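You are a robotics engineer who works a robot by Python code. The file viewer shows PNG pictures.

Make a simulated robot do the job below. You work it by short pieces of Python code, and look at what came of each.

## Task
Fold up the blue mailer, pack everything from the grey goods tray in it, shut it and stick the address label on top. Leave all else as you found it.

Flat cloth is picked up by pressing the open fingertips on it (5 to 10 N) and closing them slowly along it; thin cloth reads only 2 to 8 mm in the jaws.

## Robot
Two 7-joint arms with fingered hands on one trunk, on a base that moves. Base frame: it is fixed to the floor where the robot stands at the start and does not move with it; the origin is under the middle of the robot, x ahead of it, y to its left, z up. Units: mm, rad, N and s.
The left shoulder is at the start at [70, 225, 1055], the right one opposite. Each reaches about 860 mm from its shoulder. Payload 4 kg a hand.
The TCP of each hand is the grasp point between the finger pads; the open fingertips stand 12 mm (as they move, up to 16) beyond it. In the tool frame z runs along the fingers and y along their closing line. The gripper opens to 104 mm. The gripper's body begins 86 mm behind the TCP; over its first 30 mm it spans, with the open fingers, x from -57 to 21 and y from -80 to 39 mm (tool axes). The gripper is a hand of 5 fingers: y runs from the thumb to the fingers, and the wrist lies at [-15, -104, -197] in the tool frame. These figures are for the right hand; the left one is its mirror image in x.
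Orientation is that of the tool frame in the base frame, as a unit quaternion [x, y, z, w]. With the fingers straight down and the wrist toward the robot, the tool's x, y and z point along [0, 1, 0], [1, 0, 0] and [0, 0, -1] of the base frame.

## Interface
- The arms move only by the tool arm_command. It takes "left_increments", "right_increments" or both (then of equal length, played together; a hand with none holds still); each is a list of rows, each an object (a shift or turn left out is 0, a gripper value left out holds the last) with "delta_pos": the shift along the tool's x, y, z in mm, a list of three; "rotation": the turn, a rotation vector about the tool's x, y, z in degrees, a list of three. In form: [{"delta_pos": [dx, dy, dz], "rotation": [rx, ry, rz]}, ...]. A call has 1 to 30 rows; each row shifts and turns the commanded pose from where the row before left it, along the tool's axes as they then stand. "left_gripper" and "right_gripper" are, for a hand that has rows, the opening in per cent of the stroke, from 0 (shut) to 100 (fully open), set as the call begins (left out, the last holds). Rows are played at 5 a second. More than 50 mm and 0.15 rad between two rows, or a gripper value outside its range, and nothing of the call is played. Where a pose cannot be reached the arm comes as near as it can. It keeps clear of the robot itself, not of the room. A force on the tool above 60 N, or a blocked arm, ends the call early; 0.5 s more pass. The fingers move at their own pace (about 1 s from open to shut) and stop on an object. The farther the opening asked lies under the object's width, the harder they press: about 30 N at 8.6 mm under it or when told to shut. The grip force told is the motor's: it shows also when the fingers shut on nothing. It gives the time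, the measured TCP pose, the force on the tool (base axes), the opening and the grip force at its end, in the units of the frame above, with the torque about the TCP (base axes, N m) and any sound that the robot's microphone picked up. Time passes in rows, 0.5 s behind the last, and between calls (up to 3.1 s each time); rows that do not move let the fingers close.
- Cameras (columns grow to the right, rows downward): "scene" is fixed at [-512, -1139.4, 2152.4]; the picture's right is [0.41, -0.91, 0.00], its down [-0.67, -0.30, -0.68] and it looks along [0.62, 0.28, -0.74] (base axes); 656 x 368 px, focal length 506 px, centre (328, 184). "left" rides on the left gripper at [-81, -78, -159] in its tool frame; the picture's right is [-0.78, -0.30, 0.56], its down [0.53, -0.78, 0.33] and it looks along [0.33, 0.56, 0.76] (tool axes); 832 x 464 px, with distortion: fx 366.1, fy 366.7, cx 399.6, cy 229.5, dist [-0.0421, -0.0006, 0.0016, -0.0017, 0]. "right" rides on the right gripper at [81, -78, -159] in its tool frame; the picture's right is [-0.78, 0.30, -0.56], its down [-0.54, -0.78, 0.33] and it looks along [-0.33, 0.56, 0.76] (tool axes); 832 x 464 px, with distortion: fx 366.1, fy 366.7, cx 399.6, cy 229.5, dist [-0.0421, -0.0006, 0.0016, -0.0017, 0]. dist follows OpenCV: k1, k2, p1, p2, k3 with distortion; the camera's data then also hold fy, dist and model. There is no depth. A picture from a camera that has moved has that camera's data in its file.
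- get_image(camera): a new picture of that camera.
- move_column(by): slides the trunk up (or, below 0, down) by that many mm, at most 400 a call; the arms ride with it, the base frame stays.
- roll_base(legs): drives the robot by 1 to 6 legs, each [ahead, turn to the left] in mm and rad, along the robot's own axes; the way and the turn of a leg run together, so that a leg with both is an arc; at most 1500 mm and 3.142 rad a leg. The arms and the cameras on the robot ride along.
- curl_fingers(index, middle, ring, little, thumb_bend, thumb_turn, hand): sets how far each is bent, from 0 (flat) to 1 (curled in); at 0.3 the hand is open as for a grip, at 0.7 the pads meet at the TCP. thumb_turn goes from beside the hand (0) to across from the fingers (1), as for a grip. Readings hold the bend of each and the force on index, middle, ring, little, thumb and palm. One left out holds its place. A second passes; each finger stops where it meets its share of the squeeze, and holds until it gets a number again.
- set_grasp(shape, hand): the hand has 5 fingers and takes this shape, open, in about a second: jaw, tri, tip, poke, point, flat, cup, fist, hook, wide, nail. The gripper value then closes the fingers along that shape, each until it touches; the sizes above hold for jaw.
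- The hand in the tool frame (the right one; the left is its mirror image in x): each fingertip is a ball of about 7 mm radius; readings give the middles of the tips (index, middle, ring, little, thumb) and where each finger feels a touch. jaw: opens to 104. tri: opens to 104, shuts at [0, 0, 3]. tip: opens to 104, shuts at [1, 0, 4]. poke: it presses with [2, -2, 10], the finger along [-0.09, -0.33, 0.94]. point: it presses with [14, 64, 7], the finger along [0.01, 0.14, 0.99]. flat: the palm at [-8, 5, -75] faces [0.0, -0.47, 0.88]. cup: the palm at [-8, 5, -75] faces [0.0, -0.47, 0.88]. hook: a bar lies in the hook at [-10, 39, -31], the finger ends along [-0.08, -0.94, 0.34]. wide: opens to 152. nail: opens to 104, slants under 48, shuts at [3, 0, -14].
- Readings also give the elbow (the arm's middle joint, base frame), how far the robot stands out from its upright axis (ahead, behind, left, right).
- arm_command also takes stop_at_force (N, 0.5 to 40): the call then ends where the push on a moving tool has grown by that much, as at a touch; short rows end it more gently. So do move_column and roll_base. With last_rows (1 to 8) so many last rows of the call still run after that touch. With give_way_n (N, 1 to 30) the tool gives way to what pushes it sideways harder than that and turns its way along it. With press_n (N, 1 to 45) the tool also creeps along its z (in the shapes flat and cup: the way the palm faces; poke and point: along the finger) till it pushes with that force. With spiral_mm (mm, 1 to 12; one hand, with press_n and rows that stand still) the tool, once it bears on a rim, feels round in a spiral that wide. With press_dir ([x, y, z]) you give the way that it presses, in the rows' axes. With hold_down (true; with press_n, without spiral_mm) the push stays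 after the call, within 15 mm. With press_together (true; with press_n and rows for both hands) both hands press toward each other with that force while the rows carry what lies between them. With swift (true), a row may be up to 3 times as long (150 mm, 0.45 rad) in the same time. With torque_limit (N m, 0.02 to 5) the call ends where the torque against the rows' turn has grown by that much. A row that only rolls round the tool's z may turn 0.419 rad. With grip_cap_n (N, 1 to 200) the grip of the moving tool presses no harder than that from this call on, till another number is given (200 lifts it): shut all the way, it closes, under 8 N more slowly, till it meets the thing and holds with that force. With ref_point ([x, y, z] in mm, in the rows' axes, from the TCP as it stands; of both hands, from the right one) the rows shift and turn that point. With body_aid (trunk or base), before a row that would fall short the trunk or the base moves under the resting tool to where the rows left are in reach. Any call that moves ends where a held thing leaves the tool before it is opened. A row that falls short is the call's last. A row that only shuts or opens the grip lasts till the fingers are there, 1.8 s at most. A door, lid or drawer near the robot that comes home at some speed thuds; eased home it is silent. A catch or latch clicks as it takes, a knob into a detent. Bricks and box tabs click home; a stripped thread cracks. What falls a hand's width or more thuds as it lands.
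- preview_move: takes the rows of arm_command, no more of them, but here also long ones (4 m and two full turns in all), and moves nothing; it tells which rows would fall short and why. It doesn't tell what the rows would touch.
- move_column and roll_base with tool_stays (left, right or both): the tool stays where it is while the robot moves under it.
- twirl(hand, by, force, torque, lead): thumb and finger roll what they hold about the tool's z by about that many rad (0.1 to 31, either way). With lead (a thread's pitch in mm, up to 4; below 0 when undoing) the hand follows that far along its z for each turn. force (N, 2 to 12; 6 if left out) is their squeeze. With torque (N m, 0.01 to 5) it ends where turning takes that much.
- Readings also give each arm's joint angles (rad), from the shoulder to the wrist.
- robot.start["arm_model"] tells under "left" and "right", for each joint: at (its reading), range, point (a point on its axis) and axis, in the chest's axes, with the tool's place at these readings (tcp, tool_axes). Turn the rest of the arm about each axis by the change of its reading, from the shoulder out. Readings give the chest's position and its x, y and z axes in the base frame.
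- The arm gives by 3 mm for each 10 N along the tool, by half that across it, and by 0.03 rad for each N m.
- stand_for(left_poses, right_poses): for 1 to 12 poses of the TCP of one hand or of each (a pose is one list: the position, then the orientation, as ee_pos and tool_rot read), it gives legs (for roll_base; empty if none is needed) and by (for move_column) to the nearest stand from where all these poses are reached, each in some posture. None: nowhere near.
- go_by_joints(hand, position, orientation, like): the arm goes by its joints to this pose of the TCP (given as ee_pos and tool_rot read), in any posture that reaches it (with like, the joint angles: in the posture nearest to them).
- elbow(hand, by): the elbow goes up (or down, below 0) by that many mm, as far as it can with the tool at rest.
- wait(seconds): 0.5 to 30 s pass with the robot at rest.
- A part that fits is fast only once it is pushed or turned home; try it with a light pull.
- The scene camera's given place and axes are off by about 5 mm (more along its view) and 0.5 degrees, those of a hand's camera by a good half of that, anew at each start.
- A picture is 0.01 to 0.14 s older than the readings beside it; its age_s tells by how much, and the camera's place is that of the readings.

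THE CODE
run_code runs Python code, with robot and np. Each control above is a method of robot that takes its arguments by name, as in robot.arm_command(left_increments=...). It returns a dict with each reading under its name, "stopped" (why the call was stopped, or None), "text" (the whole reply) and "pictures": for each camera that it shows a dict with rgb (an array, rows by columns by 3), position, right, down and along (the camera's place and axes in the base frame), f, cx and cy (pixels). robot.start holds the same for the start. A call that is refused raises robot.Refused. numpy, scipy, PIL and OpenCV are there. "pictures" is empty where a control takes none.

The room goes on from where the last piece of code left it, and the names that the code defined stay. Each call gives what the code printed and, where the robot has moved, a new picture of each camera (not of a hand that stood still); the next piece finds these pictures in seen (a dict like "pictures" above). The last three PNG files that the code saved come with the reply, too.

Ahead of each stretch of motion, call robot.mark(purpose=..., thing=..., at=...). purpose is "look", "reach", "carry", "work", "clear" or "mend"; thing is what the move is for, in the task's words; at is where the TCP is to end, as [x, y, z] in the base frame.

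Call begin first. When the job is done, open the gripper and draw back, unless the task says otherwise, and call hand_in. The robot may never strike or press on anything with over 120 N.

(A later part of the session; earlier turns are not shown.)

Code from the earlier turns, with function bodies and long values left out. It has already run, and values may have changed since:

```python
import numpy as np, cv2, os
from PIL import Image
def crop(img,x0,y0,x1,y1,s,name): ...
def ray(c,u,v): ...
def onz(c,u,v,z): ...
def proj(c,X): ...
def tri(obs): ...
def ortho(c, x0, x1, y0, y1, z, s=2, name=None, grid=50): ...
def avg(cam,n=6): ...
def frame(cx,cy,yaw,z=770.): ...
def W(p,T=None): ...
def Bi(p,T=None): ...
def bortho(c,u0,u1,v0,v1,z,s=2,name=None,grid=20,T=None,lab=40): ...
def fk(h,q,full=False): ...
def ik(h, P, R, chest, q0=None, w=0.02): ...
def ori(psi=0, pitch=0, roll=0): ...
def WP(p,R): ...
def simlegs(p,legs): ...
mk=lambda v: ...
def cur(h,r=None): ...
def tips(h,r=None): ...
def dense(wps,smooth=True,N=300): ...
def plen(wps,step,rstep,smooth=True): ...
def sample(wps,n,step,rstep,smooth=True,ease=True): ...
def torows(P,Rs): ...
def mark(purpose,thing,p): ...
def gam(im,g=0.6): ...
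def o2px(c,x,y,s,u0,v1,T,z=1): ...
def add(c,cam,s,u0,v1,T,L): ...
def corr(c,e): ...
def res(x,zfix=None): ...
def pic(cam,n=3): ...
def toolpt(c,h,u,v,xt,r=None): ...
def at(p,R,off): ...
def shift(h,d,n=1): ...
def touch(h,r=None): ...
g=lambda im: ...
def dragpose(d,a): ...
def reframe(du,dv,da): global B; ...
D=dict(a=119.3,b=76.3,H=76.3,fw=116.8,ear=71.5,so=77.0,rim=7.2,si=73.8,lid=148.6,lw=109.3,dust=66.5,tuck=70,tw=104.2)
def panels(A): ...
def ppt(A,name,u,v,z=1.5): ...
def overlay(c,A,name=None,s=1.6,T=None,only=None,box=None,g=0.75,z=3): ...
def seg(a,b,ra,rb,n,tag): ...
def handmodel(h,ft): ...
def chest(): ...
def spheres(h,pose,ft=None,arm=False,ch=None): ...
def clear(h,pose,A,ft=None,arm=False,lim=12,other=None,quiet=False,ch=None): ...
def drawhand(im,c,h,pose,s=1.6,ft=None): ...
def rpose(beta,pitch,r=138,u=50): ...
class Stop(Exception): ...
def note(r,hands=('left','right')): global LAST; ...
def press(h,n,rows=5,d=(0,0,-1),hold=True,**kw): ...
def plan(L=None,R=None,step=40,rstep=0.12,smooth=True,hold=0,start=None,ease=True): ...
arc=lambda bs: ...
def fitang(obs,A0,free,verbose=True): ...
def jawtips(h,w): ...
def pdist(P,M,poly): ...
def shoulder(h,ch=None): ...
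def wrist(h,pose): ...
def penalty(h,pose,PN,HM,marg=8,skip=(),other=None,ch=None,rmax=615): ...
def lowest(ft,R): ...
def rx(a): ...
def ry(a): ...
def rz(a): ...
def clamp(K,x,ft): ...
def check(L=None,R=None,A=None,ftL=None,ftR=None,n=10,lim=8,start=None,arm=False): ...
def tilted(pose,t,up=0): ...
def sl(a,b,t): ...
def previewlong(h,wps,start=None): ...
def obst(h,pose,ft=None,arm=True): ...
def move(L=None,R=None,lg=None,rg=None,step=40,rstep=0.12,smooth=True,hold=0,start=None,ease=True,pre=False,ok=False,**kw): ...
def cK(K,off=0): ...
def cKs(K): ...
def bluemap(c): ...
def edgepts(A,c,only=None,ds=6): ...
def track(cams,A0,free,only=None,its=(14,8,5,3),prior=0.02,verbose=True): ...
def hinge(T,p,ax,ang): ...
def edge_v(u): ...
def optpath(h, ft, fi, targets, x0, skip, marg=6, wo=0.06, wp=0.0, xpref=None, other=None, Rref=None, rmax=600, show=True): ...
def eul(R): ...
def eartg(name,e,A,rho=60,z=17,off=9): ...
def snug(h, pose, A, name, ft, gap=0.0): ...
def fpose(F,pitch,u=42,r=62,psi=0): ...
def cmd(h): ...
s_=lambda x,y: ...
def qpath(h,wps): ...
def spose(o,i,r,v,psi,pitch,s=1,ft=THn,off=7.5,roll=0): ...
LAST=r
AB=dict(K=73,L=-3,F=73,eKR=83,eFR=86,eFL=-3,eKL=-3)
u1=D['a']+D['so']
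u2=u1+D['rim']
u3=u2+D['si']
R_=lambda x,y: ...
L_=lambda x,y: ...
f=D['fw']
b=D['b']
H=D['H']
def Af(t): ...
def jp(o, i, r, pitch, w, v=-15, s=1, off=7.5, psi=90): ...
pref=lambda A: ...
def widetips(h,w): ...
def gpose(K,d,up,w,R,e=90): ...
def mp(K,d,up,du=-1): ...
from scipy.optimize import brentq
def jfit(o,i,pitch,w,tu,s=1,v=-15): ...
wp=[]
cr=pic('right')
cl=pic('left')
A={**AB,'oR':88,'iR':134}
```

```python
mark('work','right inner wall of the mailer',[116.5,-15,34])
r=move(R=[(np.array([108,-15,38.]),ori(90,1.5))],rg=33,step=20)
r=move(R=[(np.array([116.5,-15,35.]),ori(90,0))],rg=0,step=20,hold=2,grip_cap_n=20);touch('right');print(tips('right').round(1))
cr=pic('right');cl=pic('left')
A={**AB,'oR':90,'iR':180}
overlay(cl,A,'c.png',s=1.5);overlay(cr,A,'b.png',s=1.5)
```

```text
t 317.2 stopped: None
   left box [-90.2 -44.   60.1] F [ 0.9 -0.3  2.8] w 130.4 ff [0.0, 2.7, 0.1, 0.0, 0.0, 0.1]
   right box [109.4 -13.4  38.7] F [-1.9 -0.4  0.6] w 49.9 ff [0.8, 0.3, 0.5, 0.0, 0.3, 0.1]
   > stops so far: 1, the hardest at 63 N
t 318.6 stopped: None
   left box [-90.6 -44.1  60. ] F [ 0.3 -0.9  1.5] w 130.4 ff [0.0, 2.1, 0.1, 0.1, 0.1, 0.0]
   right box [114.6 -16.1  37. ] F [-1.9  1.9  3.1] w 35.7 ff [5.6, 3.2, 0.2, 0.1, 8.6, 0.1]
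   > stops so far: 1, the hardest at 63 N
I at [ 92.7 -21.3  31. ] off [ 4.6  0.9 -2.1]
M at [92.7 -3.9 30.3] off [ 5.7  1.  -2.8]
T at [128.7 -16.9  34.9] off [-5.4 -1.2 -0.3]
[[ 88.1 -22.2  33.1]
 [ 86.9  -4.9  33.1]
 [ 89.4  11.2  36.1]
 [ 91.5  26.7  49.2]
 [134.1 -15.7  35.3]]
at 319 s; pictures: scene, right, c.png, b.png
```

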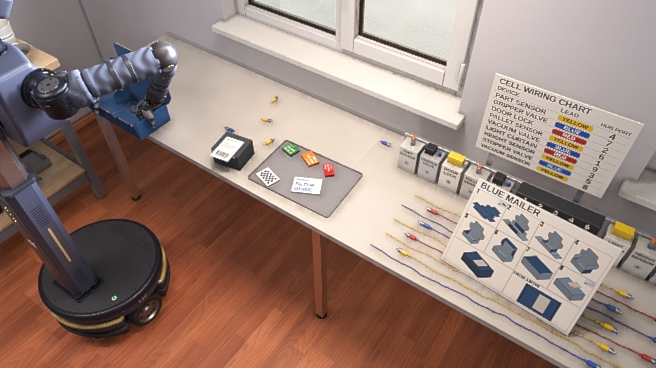

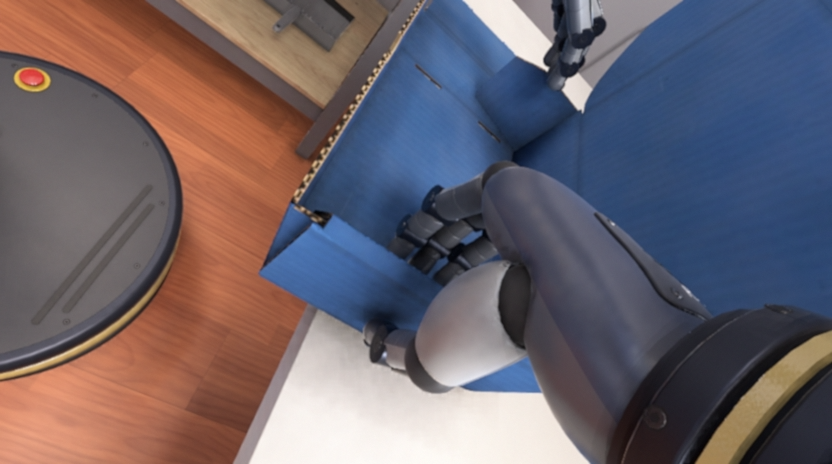

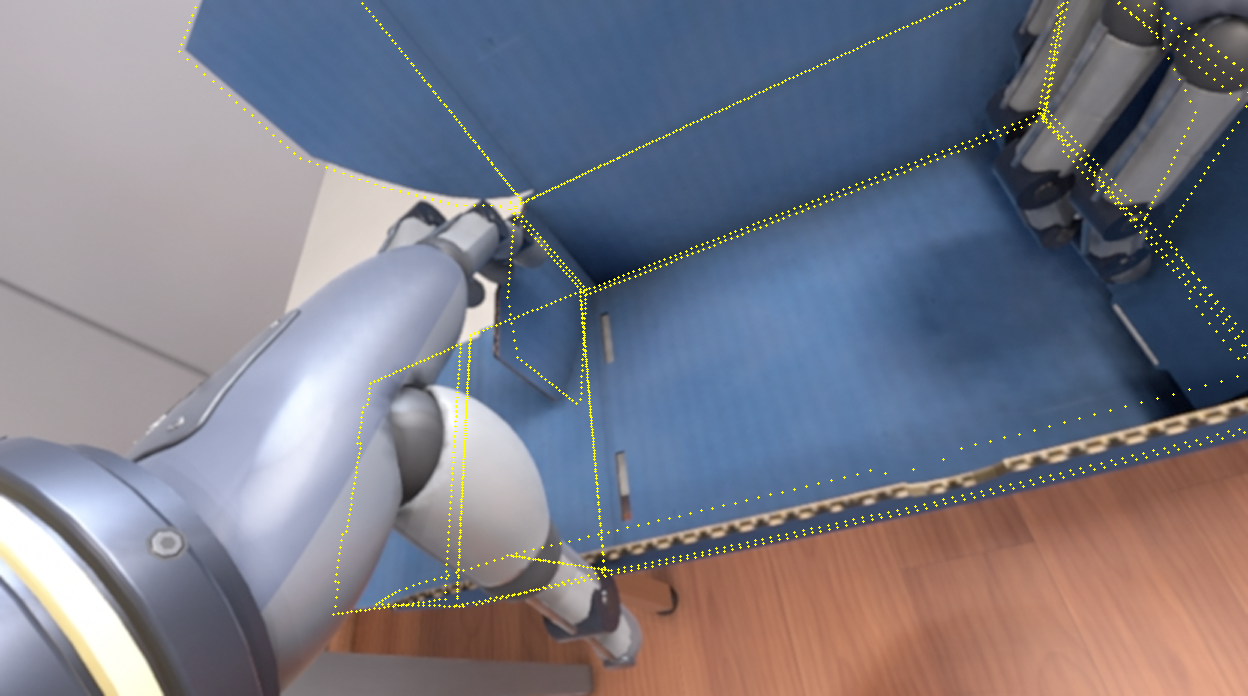

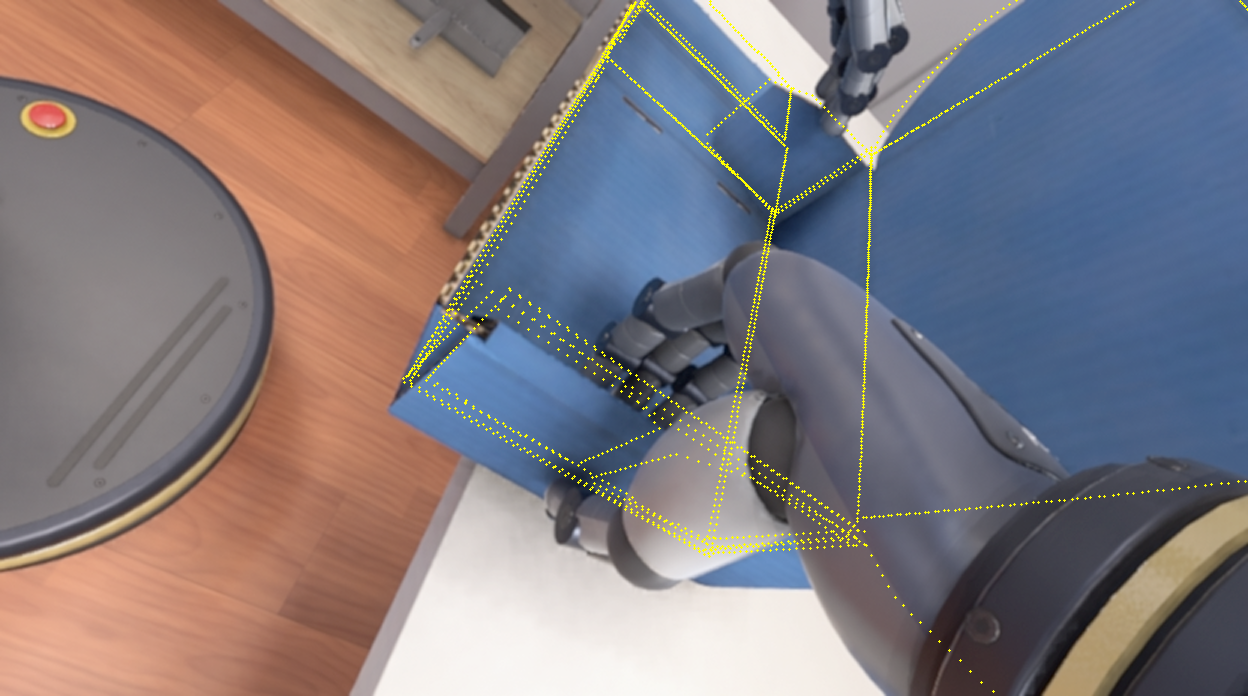

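```python
r=note(robot.wait(seconds=1.5));touch('right');print(tips('right').round(1),LAST['right_finger_force']);touch('left')
cr=pic('right');cl=pic('left')
Image.fromarray(cv2.resize(gam(cr['rgb'],0.65)[130:420,230:580],None,fx=3.4,fy=3.4,interpolation=cv2.INTER_CUBIC)).save('b.png')
Image.fromarray(cv2.resize(gam(cl['rgb'],0.55)[0:340,560:832],None,fx=3.2,fy=3.2,interpolation=cv2.INTER_CUBIC)).save('c.png')
```

```text
t 320.1 stopped: None
   left box [-90.5 -44.1  60. ] F [ 0.2 -0.1  2.7] w 130.4 ff [0.1, 1.9, 0.0, 0.0, 0.0, 0.0]
   right box [114.8 -16.1  36.9] F [-0.9 -0.6  2.4] w 31.9 ff [8.6, 5.1, 1.4, 0.0, 16.3, 0.0]
   > stops so far: 1, the hardest at 63 N
I at [ 93.7 -22.3  30.6] off [ 3.8 -0.  -2.3]
M at [93.7 -4.4 29. ] off [ 4.8  1.  -3.7]
R at [95.2 11.8 35. ] off [ 4.2 -0.2 -0.8]
T at [128.6 -16.1  34.6] off [-4.9  0.5 -1.3]
[[ 89.9 -22.3  32.9]
 [ 88.9  -5.4  32.7]
 [ 91.   12.   35.8]
 [ 93.8  27.3  48.2]
 [133.5 -16.6  35.9]] 19.6
M at [-124.6   41.2   73.9] off [-4.   5.  -6.2]
at 320 s; pictures: scene, right, b.png, c.png
```

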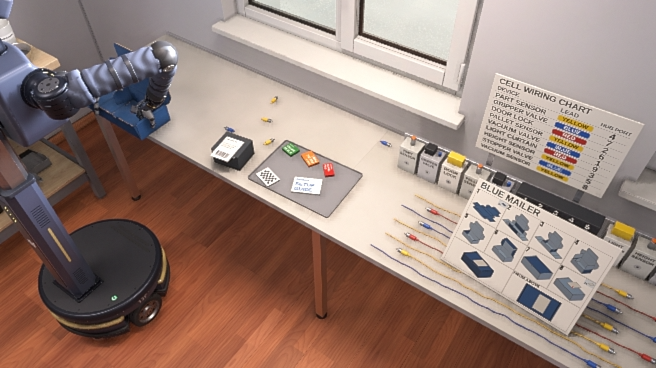

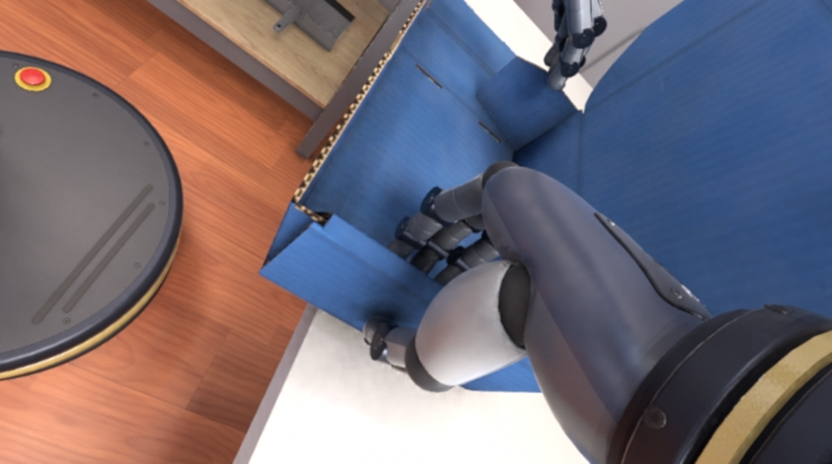

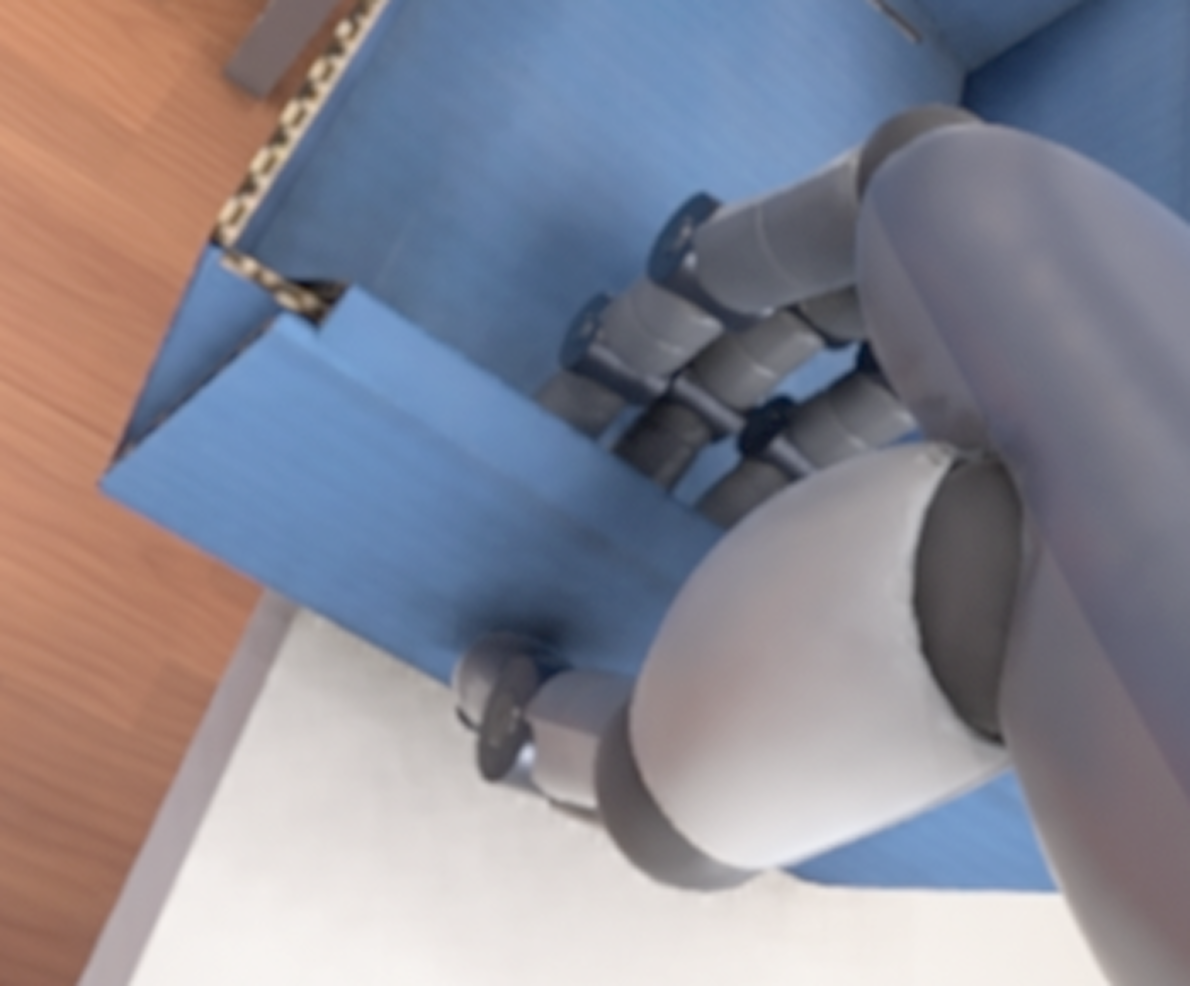

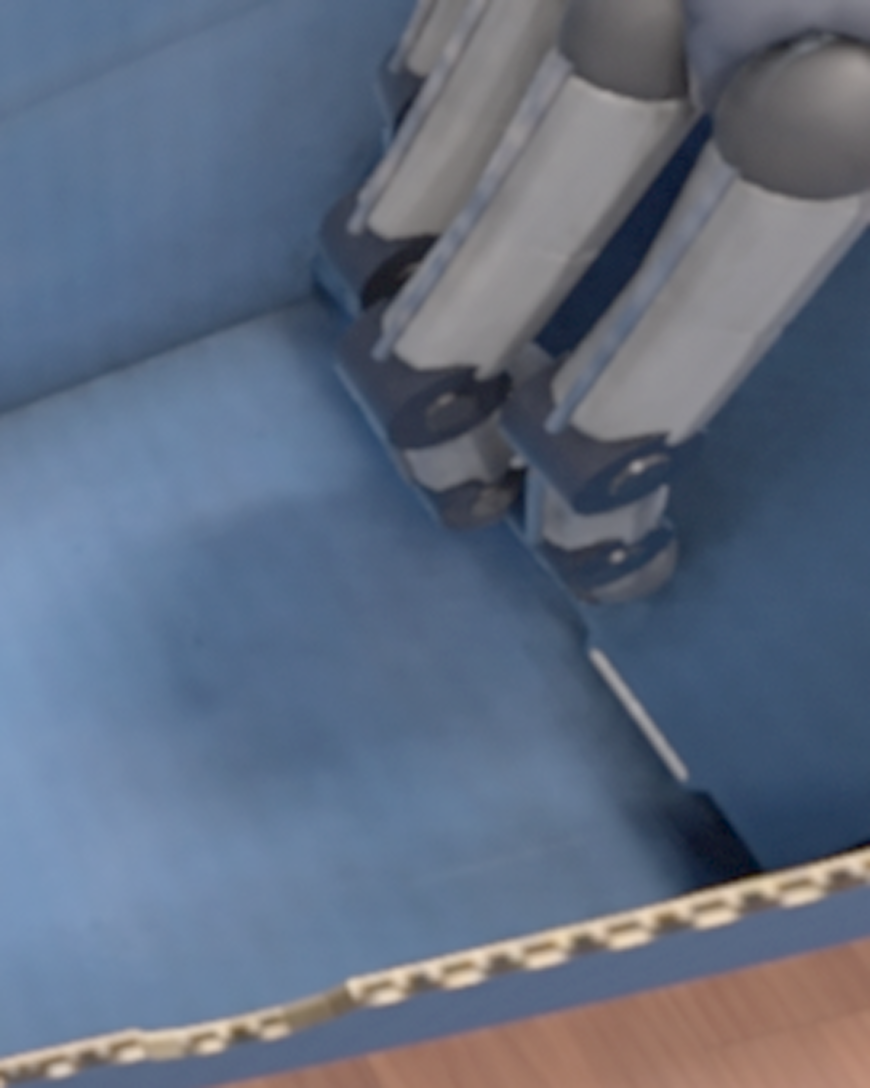

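```python
pL,RL=cur('left');ftw=np.array(LAST['left_fingertips']);print(eul(RL),LAST['left_bend'])
mid=pL+RL@ftw[1];e=eul(RL)
l2=at(mid+[0,0,-2.0],ori(e[0],e[1]+7,e[2]),ftw[1]);print((l2[0]+ftw@l2[1].T).round())
mark('mend','front wall of the mailer',l2[0])
pR,RR=cur('right')
r=move(L=[l2],R=[(pR+[0.5,0,-1],RR)],rg=39,step=4,rstep=0.03);touch('left');touch('right')
cr=pic('right');cl=pic('left')
A=track([cl,cr],{**AB,'F':89,'du':6,'eKL':72,'oR':89,'iR':148},['eKL','K','F','du'],only=['eKL','K','L','dL','F','base'])
overlay(cl,A,'c.png',s=1.5)
Image.fromarray(cv2.resize(gam(cr['rgb'],0.65)[130:420,230:580],None,fx=3.4,fy=3.4,interpolation=cv2.INTER_CUBIC)).save('b.png')
```

```text
[11.  4. -9.] [0.14, 0.14, 0.13, 0.0, 0.28, 1.0]
[[-103.   36.   80.]
 [-121.   36.   78.]
 [-135.   30.   76.]
 [-156.   17.   93.]
 [ -92. -102.   36.]]
t 321.5 stopped: None
   left box [-89.8 -40.4  48.9] F [-1.6 -0.7  1.5] w 130.1 ff [0.0, 0.7, 0.0, 0.0, 1.0, 0.0]
   right box [114.8 -16.3  36.2] F [-0.2 -0.2  1.6] w 41.0 ff [0.9, 0.2, 0.3, 0.0, 0.2, 0.0]
   > stops so far: 1, the hardest at 63 N
M at [-122.6   39.7   73.2] off [-1.   2.5 -4.8]
T at [-92.3 -85.1  76.8] off [ 1.  15.6 40.6]
I at [ 89.9 -21.9  29.3] off [ 5.  -0.  -2.4]
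{'eKL': 69.9, 'K': 89.5, 'F': 85.8, 'du': 13.5} n [103, 138] med 1.74
at 321 s; pictures: scene, right, left, c.png, b.png
```

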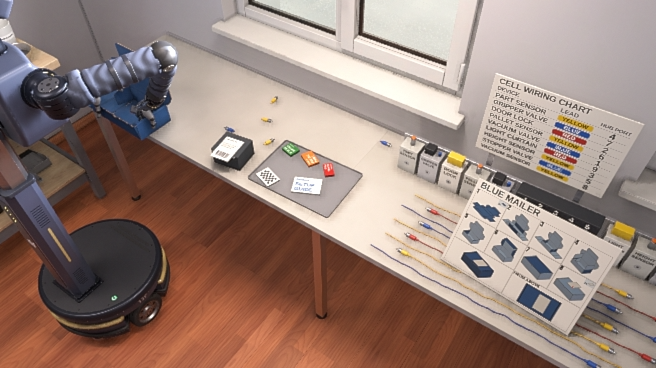

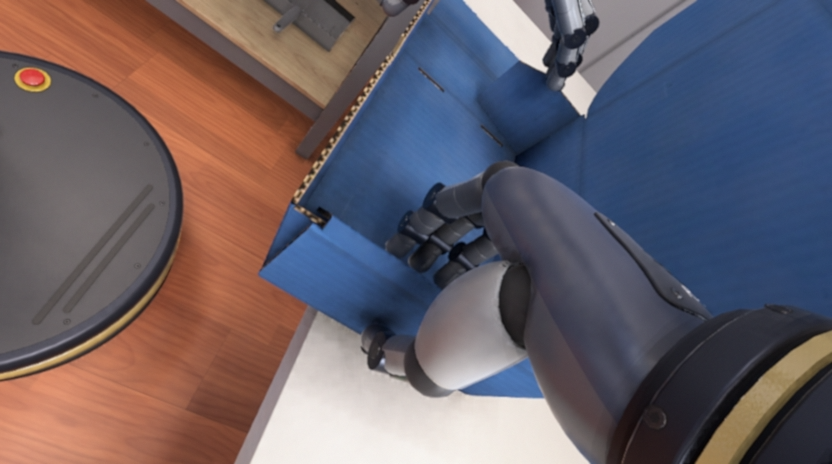

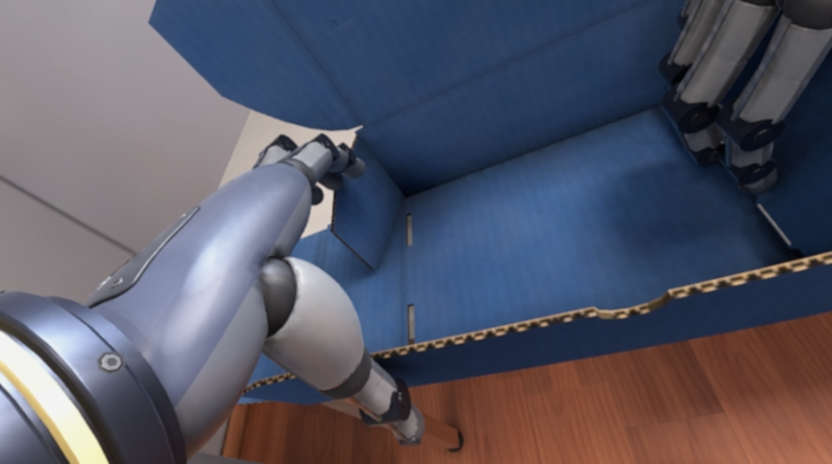

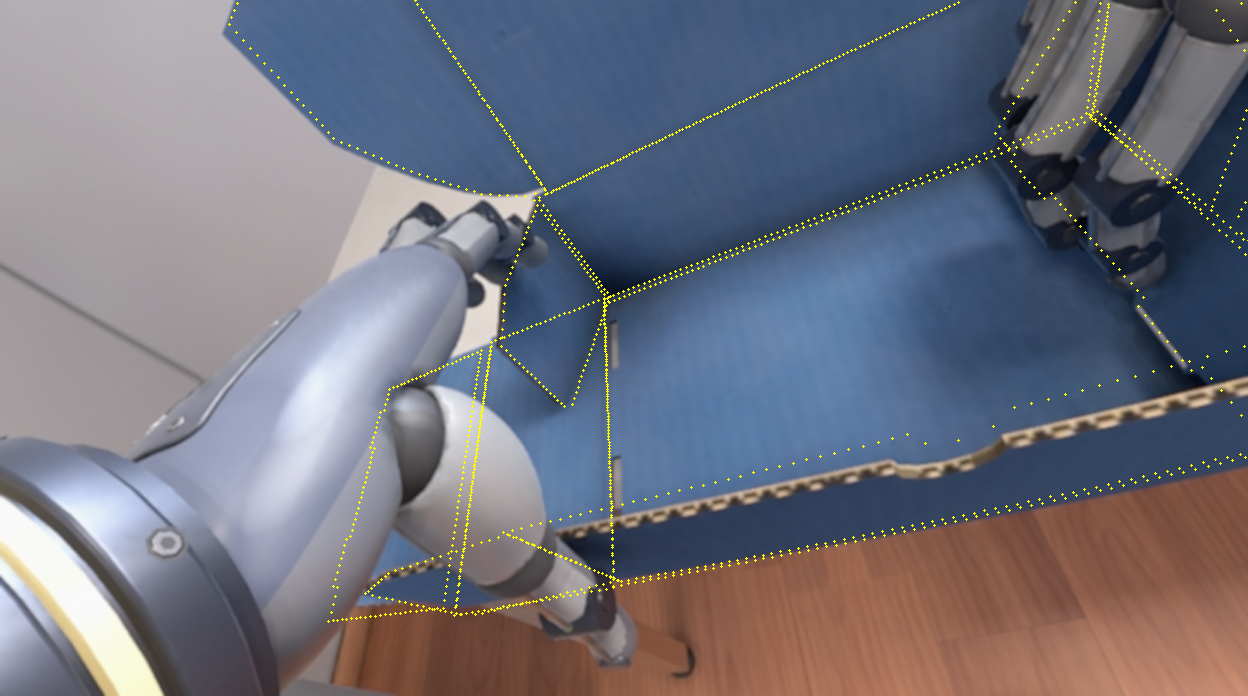

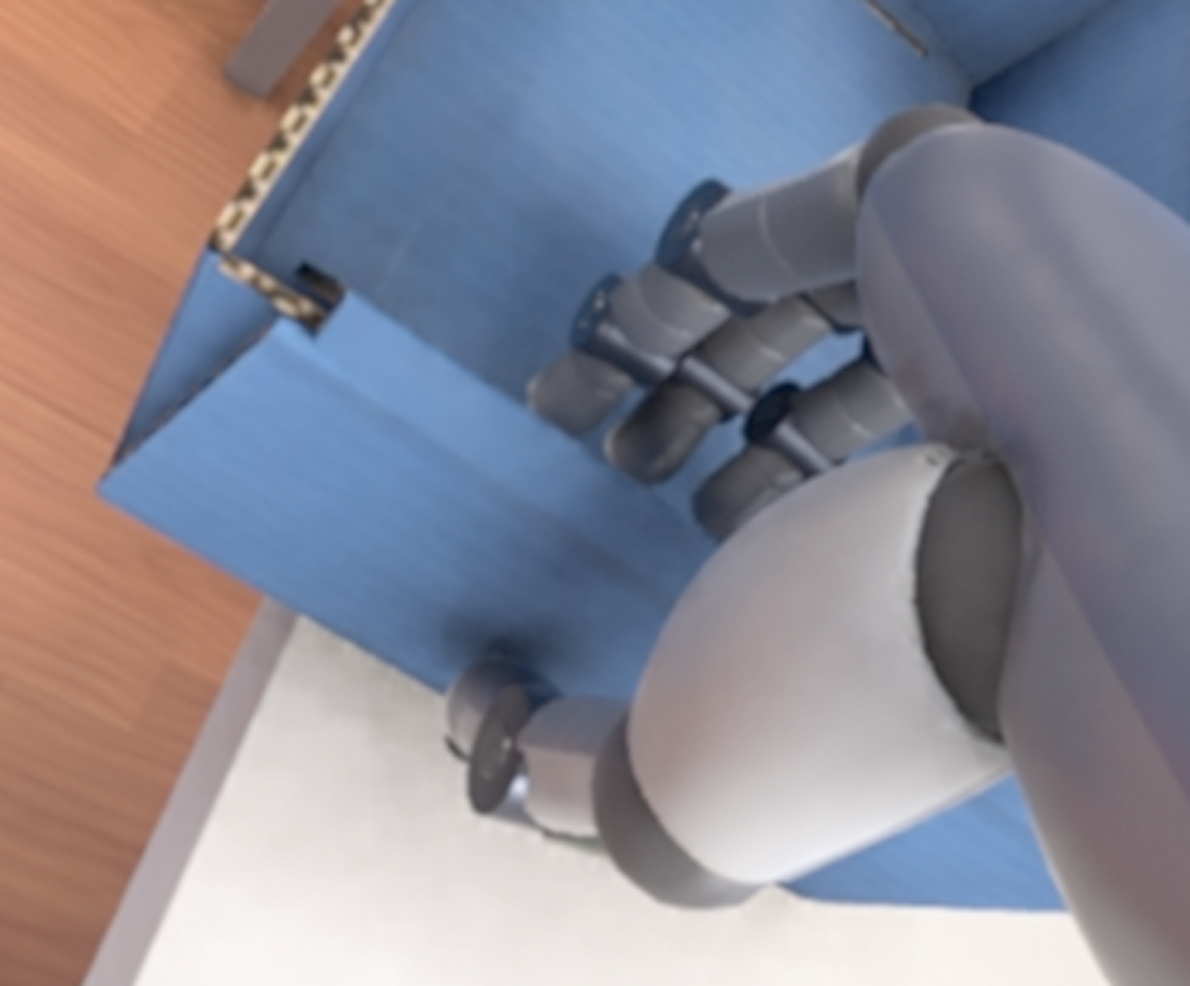

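```python
R2=lambda x,y:(230+x/3.4-.35,130+y/3.4-.35)
obs=[(cl,('base',-113,53.5,3),(409,214.5)),(cl,('base',-113,26.5,3),(409.5,246)),(cl,('base',-113,-26.5,3),(410,304)),
     (cr,('base',-113,-53.5,3),(417,68)),(cr,('base',-113,-26.5,3),(443,92)),(cr,('base',-113,26.5,3),(480,126)),(cr,('base',-113,53.5,3),(502,146)),
     (cr,('oR',119.3,-76.8,0),R2(98,490)),(cr,('oR',u1,-76.8,0),R2(280,313)),(cr,('iR',u2,-73,0),R2(345,287)),(cr,('F',f,-b-H,0),R2(210,245)),
     (cl,('F',-10.5*1.7,-b-H,1.5),(594,312)),(cl,('F',10.5*1.7,-b-H,1.5),(670,293)),
     (cl,('eKL',-(f+D['ear']),b+3,1.5),(372,269)),(cl,('eKL',-(f+D['ear']),b+H-17.5,1.5),(331,229)),(cl,('K',-f,b+H,1.5),(358,128)),
     (cl,('iR',u3+1.5,-28,0),(757,205)),(cl,('iR',u3+1.5,-53,0),(790,246))]
A=fitang(obs,{**A,'du':10},['du','dv','da','F','K','eKL','oR','iR'])
overlay(cl,A,'c.png',s=1.5);overlay(cr,A,'b.png',s=3.4,box=(230,30,600,420),g=0.65)
```

```text
{'du': 10.8, 'dv': 2.2, 'da': -1.1, 'F': 81.8, 'K': 90.3, 'eKL': 69.1, 'oR': 88.2, 'iR': 152.1} res [ -1.1  -0.9  -1.   -5.5   0.1   0.3   4.   -2.4   0.2  -6.1   3.4  -2.9
   0.3  -5.2  -0.4  -2.4  -0.8   3.8   3.   -4.6  -1.9  -6.3 -21.8  -1.
  24.5  -9.5   1.9   0.3  -1.8  -1.2  -3.6   1.8  -0.3  -2.5   0.7  -0.9]
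at 321 s; pictures: c.png, b.png
```

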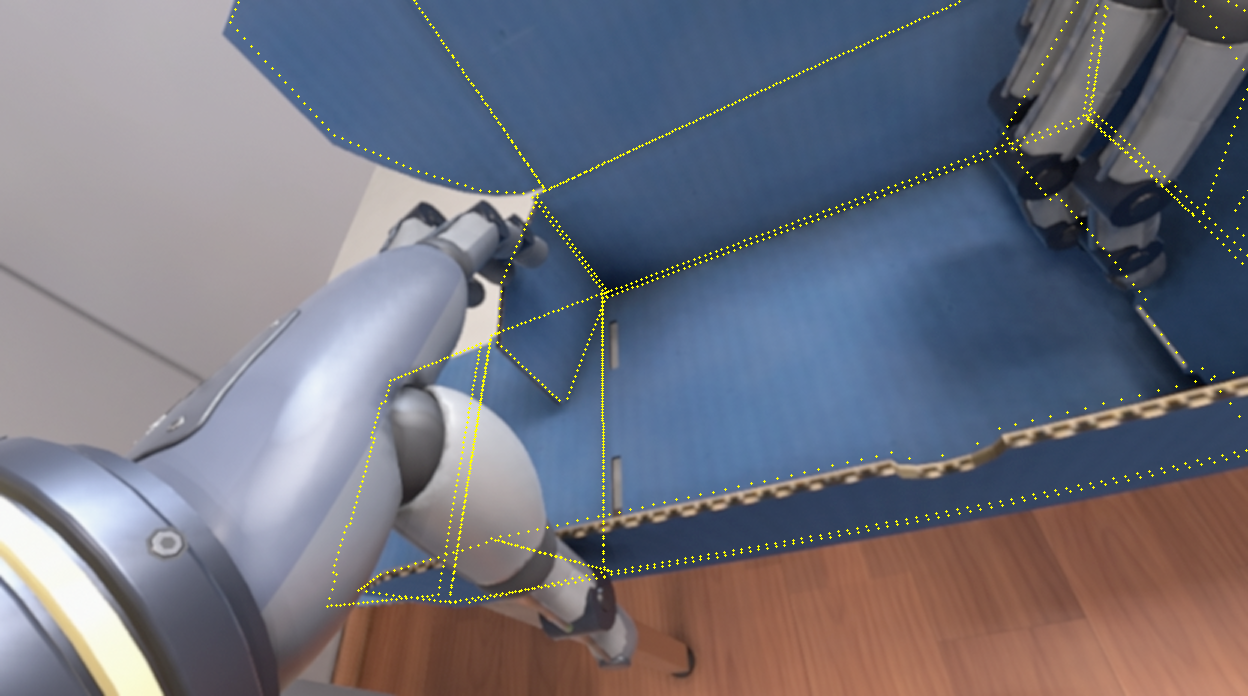

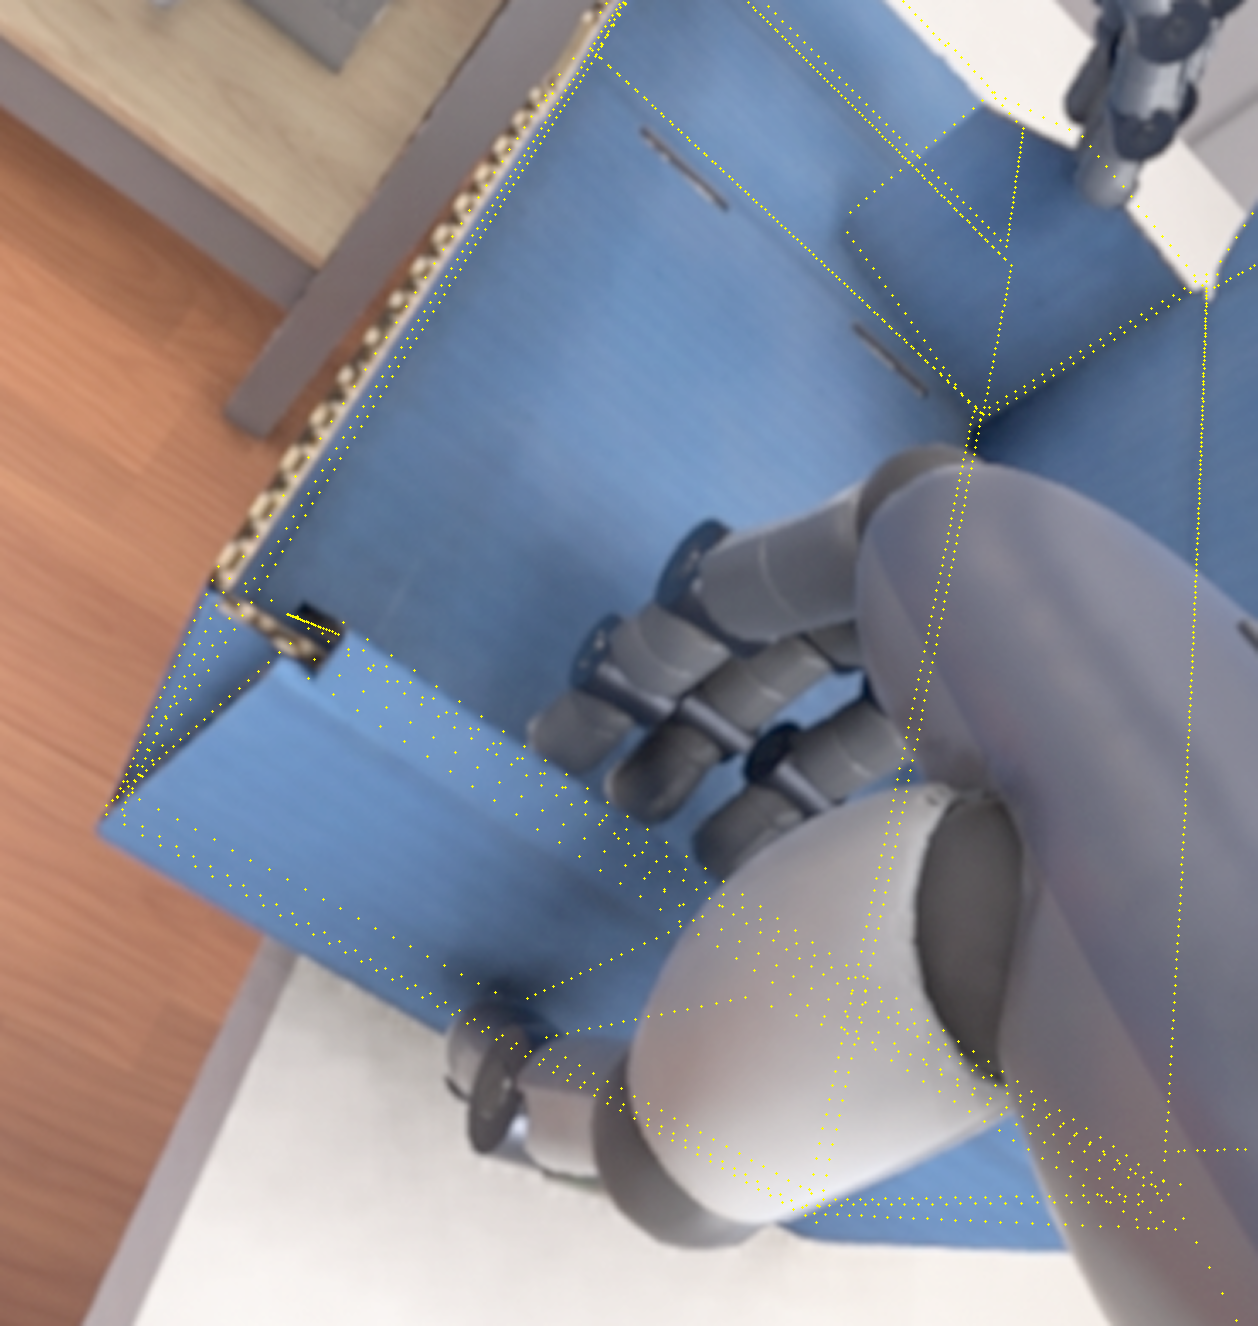

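```python
reframe(11,1.5,-0.8)
AB.update(F=82.5,K=90,eKL=69,oR=89,iR=151)
pL,RL=cur('left');ftw=np.array(LAST['left_fingertips']);e=eul(RL)
mid=pL+RL@ftw[1];print(e,mid)
T0=Bi(W(pL)) 
tt=(np.array([-92.3-11,-85.1-1.5,76.8])-pL)@RL   # thumb contact in tool axes (about)
def lrot(dpsi,du=0): return at(mid+[du,0,-1.5],ori(e[0]+dpsi,e[1],e[2]),ftw[1])
for dp in (0,6,12,14): l=lrot(dp);print(dp,(l[0]+l[1]@tt).round(1))
l3=lrot(13,2)
if move(L=[l3],pre=True):
    mark('mend','front wall of the mailer',l3[0])
    press('left',9,rows=3,hold=False)
    mid=tips('left')[1]+[0,0,0];l3=at(mid+[2,0,0],ori(e[0]+13,e[1],e[2]),ftw[1])
    r=move(L=[l3],step=5,rstep=0.035,press_n=9,press_dir=[float(x) for x in RL.T@[0,0,-1]],hold=1,start={'left':cur('left')});touch('left');touch('right')
cr=pic('right');cl=pic('left')
overlay(cl,{**AB,'F':89},'c.png',s=1.5)
Image.fromarray(cv2.resize(gam(cr['rgb'],0.65)[130:420,230:580],None,fx=3.4,fy=3.4,interpolation=cv2.INTER_CUBIC)).save('b.png')
```

```text
frame [660.9 275.5 780. ] -12.45
[12. 11. -9.] [-133.07680632   33.83116598   78.01612962]
0 [-102.6  -86.4   75.8]
6 [-90.2 -82.6  75.8]
12 [-78.3 -77.5  75.8]
14 [-74.4 -75.5  75.8]
2 rows: ['every row is in reach']
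t 322.6 stopped: None
   left box [-102.2  -42.9   45.9] F [-0.4 -1.8  4.4] w 130.1 ff [0.0, 4.0, 0.0, 0.1, 0.6, 0.0]
   right box [103.9 -16.5  36. ] F [-1.2  0.4 -0.3] w 40.3 ff [0.8, 0.7, 0.0, 0.0, 0.3, 0.1]
   > stops so far: 1, the hardest at 63 N
M at [-136.7   39.3   72.6] off [-1.7  5.3 -5.6]
T at [-103.4  -87.8   76.1] off [ 1.2 16.2 43.5]
t 324.5 stopped: None
   left box [-83.5 -33.1  44.8] F [ 0.3 -1.7  8.3] w 130.0 ff [0.0, 7.0, 0.3, 0.0, 0.8, 0.0]
   right box [105.4 -16.8  36. ] F [0.4 0.1 0. ] w 40.7 ff [0.0, 1.1, 0.0, 0.0, 1.3, 0.0]
   > stops so far: 1, the hardest at 63 N
M at [-136.7   42.4   74.3] off [-2.2  4.3 -5. ]
R at [-143.7   27.8   68.1] off [ 3.3  2.3 -6.4]
T at [-73.6 -75.9  78.6] off [-0.6 17.1 47.7]
M at [82.  -5.8 29.2] off [ 5.2 -0.7 -3.2]
T at [122.5 -16.5  34.2] off [-5.9  0.6  0.1]
at 325 s; pictures: scene, left, c.png, b.png
```

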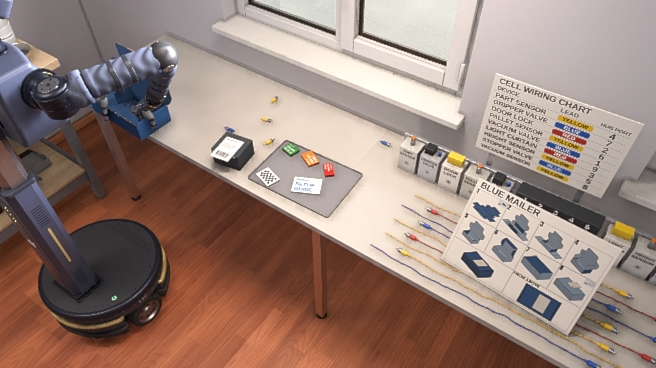

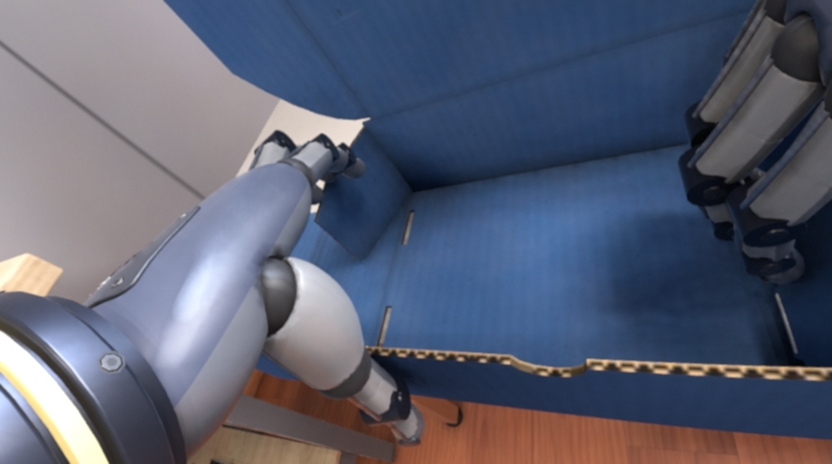

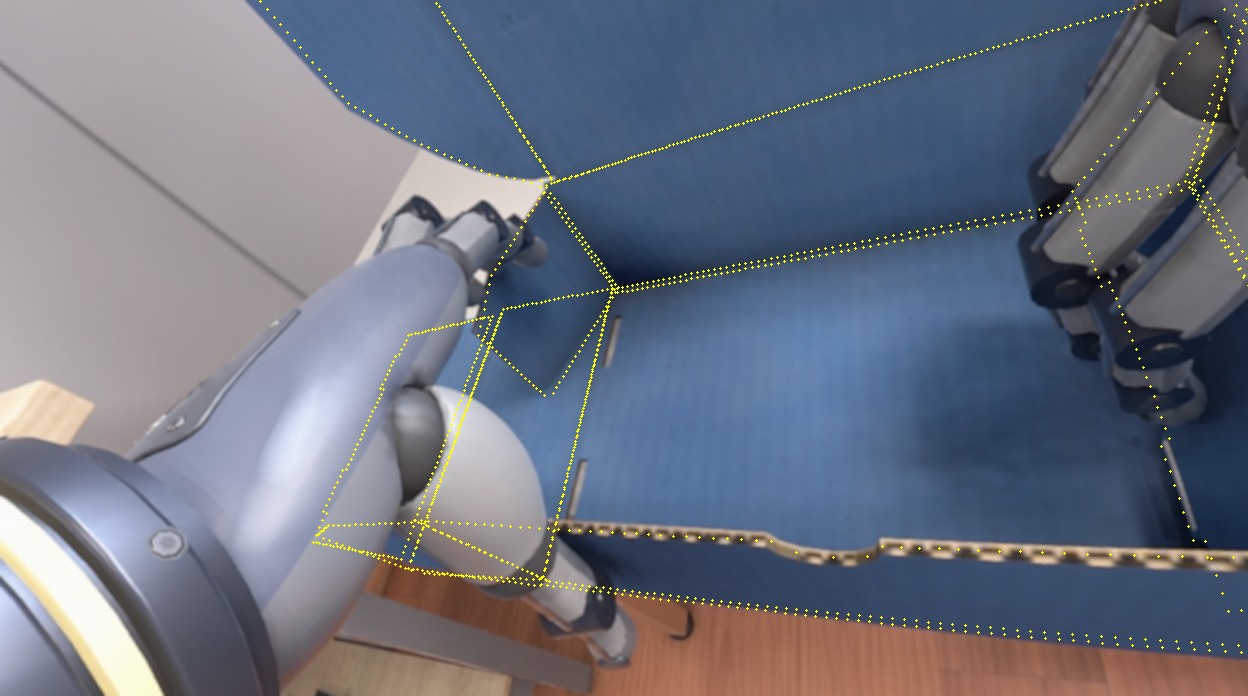

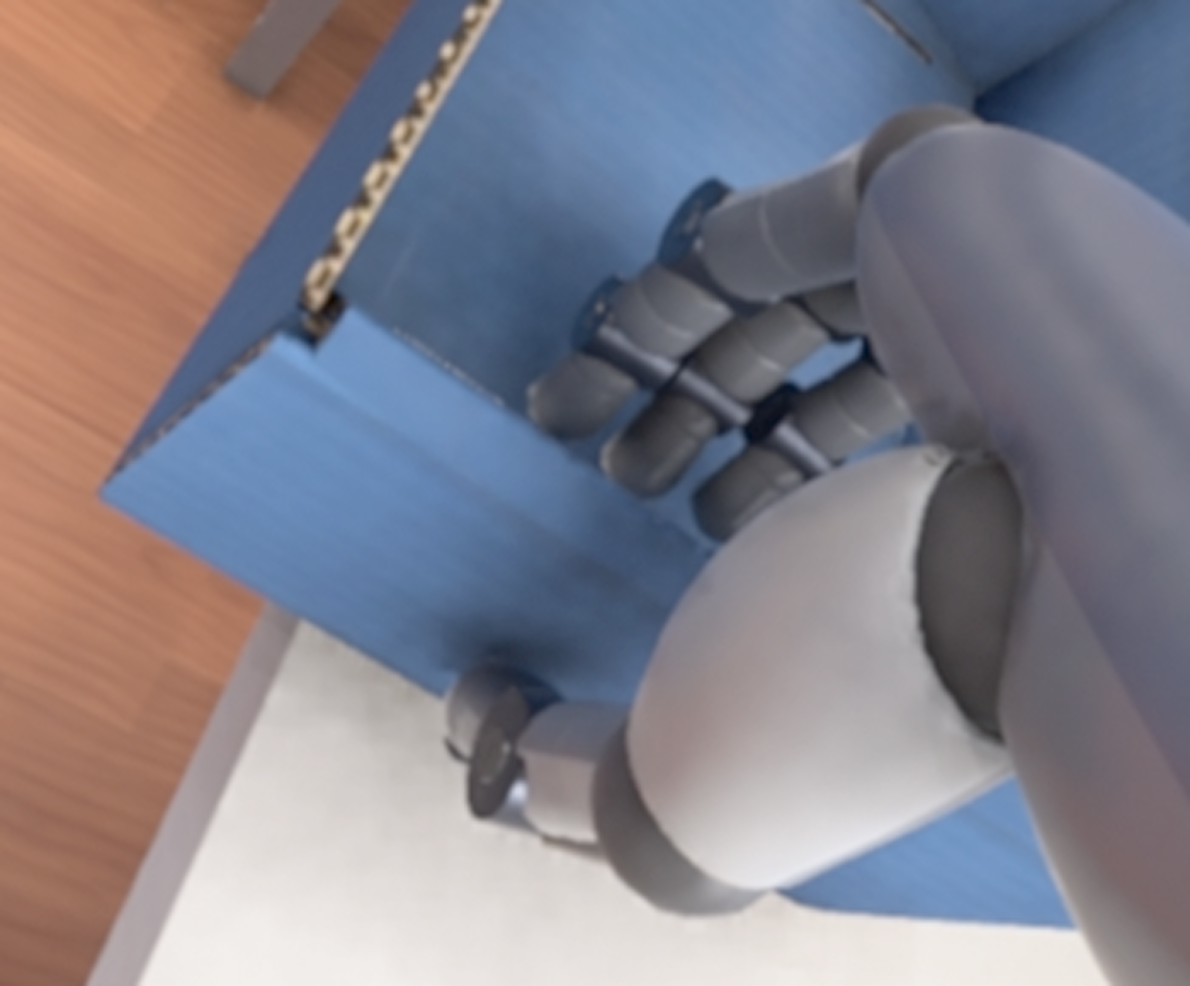

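```python
AB.update(F=89.5,K=90.5,eKL=67)
mark('work','right inner wall of the mailer',[117,-16,35])
r=move(R=[(np.array([116.5,-16.5,35.]),ori(90,0))],rg=0,step=1.3,hold=3,ease=False,grip_cap_n=24);touch('right');print(tips('right').round(1),LAST['right_finger_force'])
cr=pic('right');cl=pic('left')
overlay(cl,{**AB,'oR':90,'iR':180},'c.png',s=1.5)
Image.fromarray(cv2.resize(gam(cr['rgb'],0.65)[130:420,230:580],None,fx=3.4,fy=3.4,interpolation=cv2.INTER_CUBIC)).save('b.png')
```

```text
t 327.4 stopped: None
   left box [-82.8 -32.6  44. ] F [-1.1 -2.3  6.6] w 130.0 ff [0.1, 6.4, 0.4, 0.0, 0.5, 0.0]
   right box [116.2 -16.3  33.4] F [ 2.6 -0.6 -0.4] w 17.5 ff [7.0, 4.2, 0.6, 0.0, 15.0, 0.1]
   > stops so far: 1, the hardest at 63 N
I at [105.3 -22.3  31. ] off [ 4.5 -1.1  1. ]
M at [104.6  -5.   29.8] off [ 4.6  0.4 -0.9]
R at [105.7  10.3  33.2] off [ 5.6 -0.5 -1. ]
T at [119.1 -16.6  31.8] off [-5.  -0.2 -0.8]
[[100.9 -21.1  30. ]
 [100.   -5.4  30.6]
 [100.1  10.9  34.2]
 [101.1  25.5  45.3]
 [124.1 -16.4  32.6]] 22.6
at 328 s; pictures: scene, right, c.png, b.png
```

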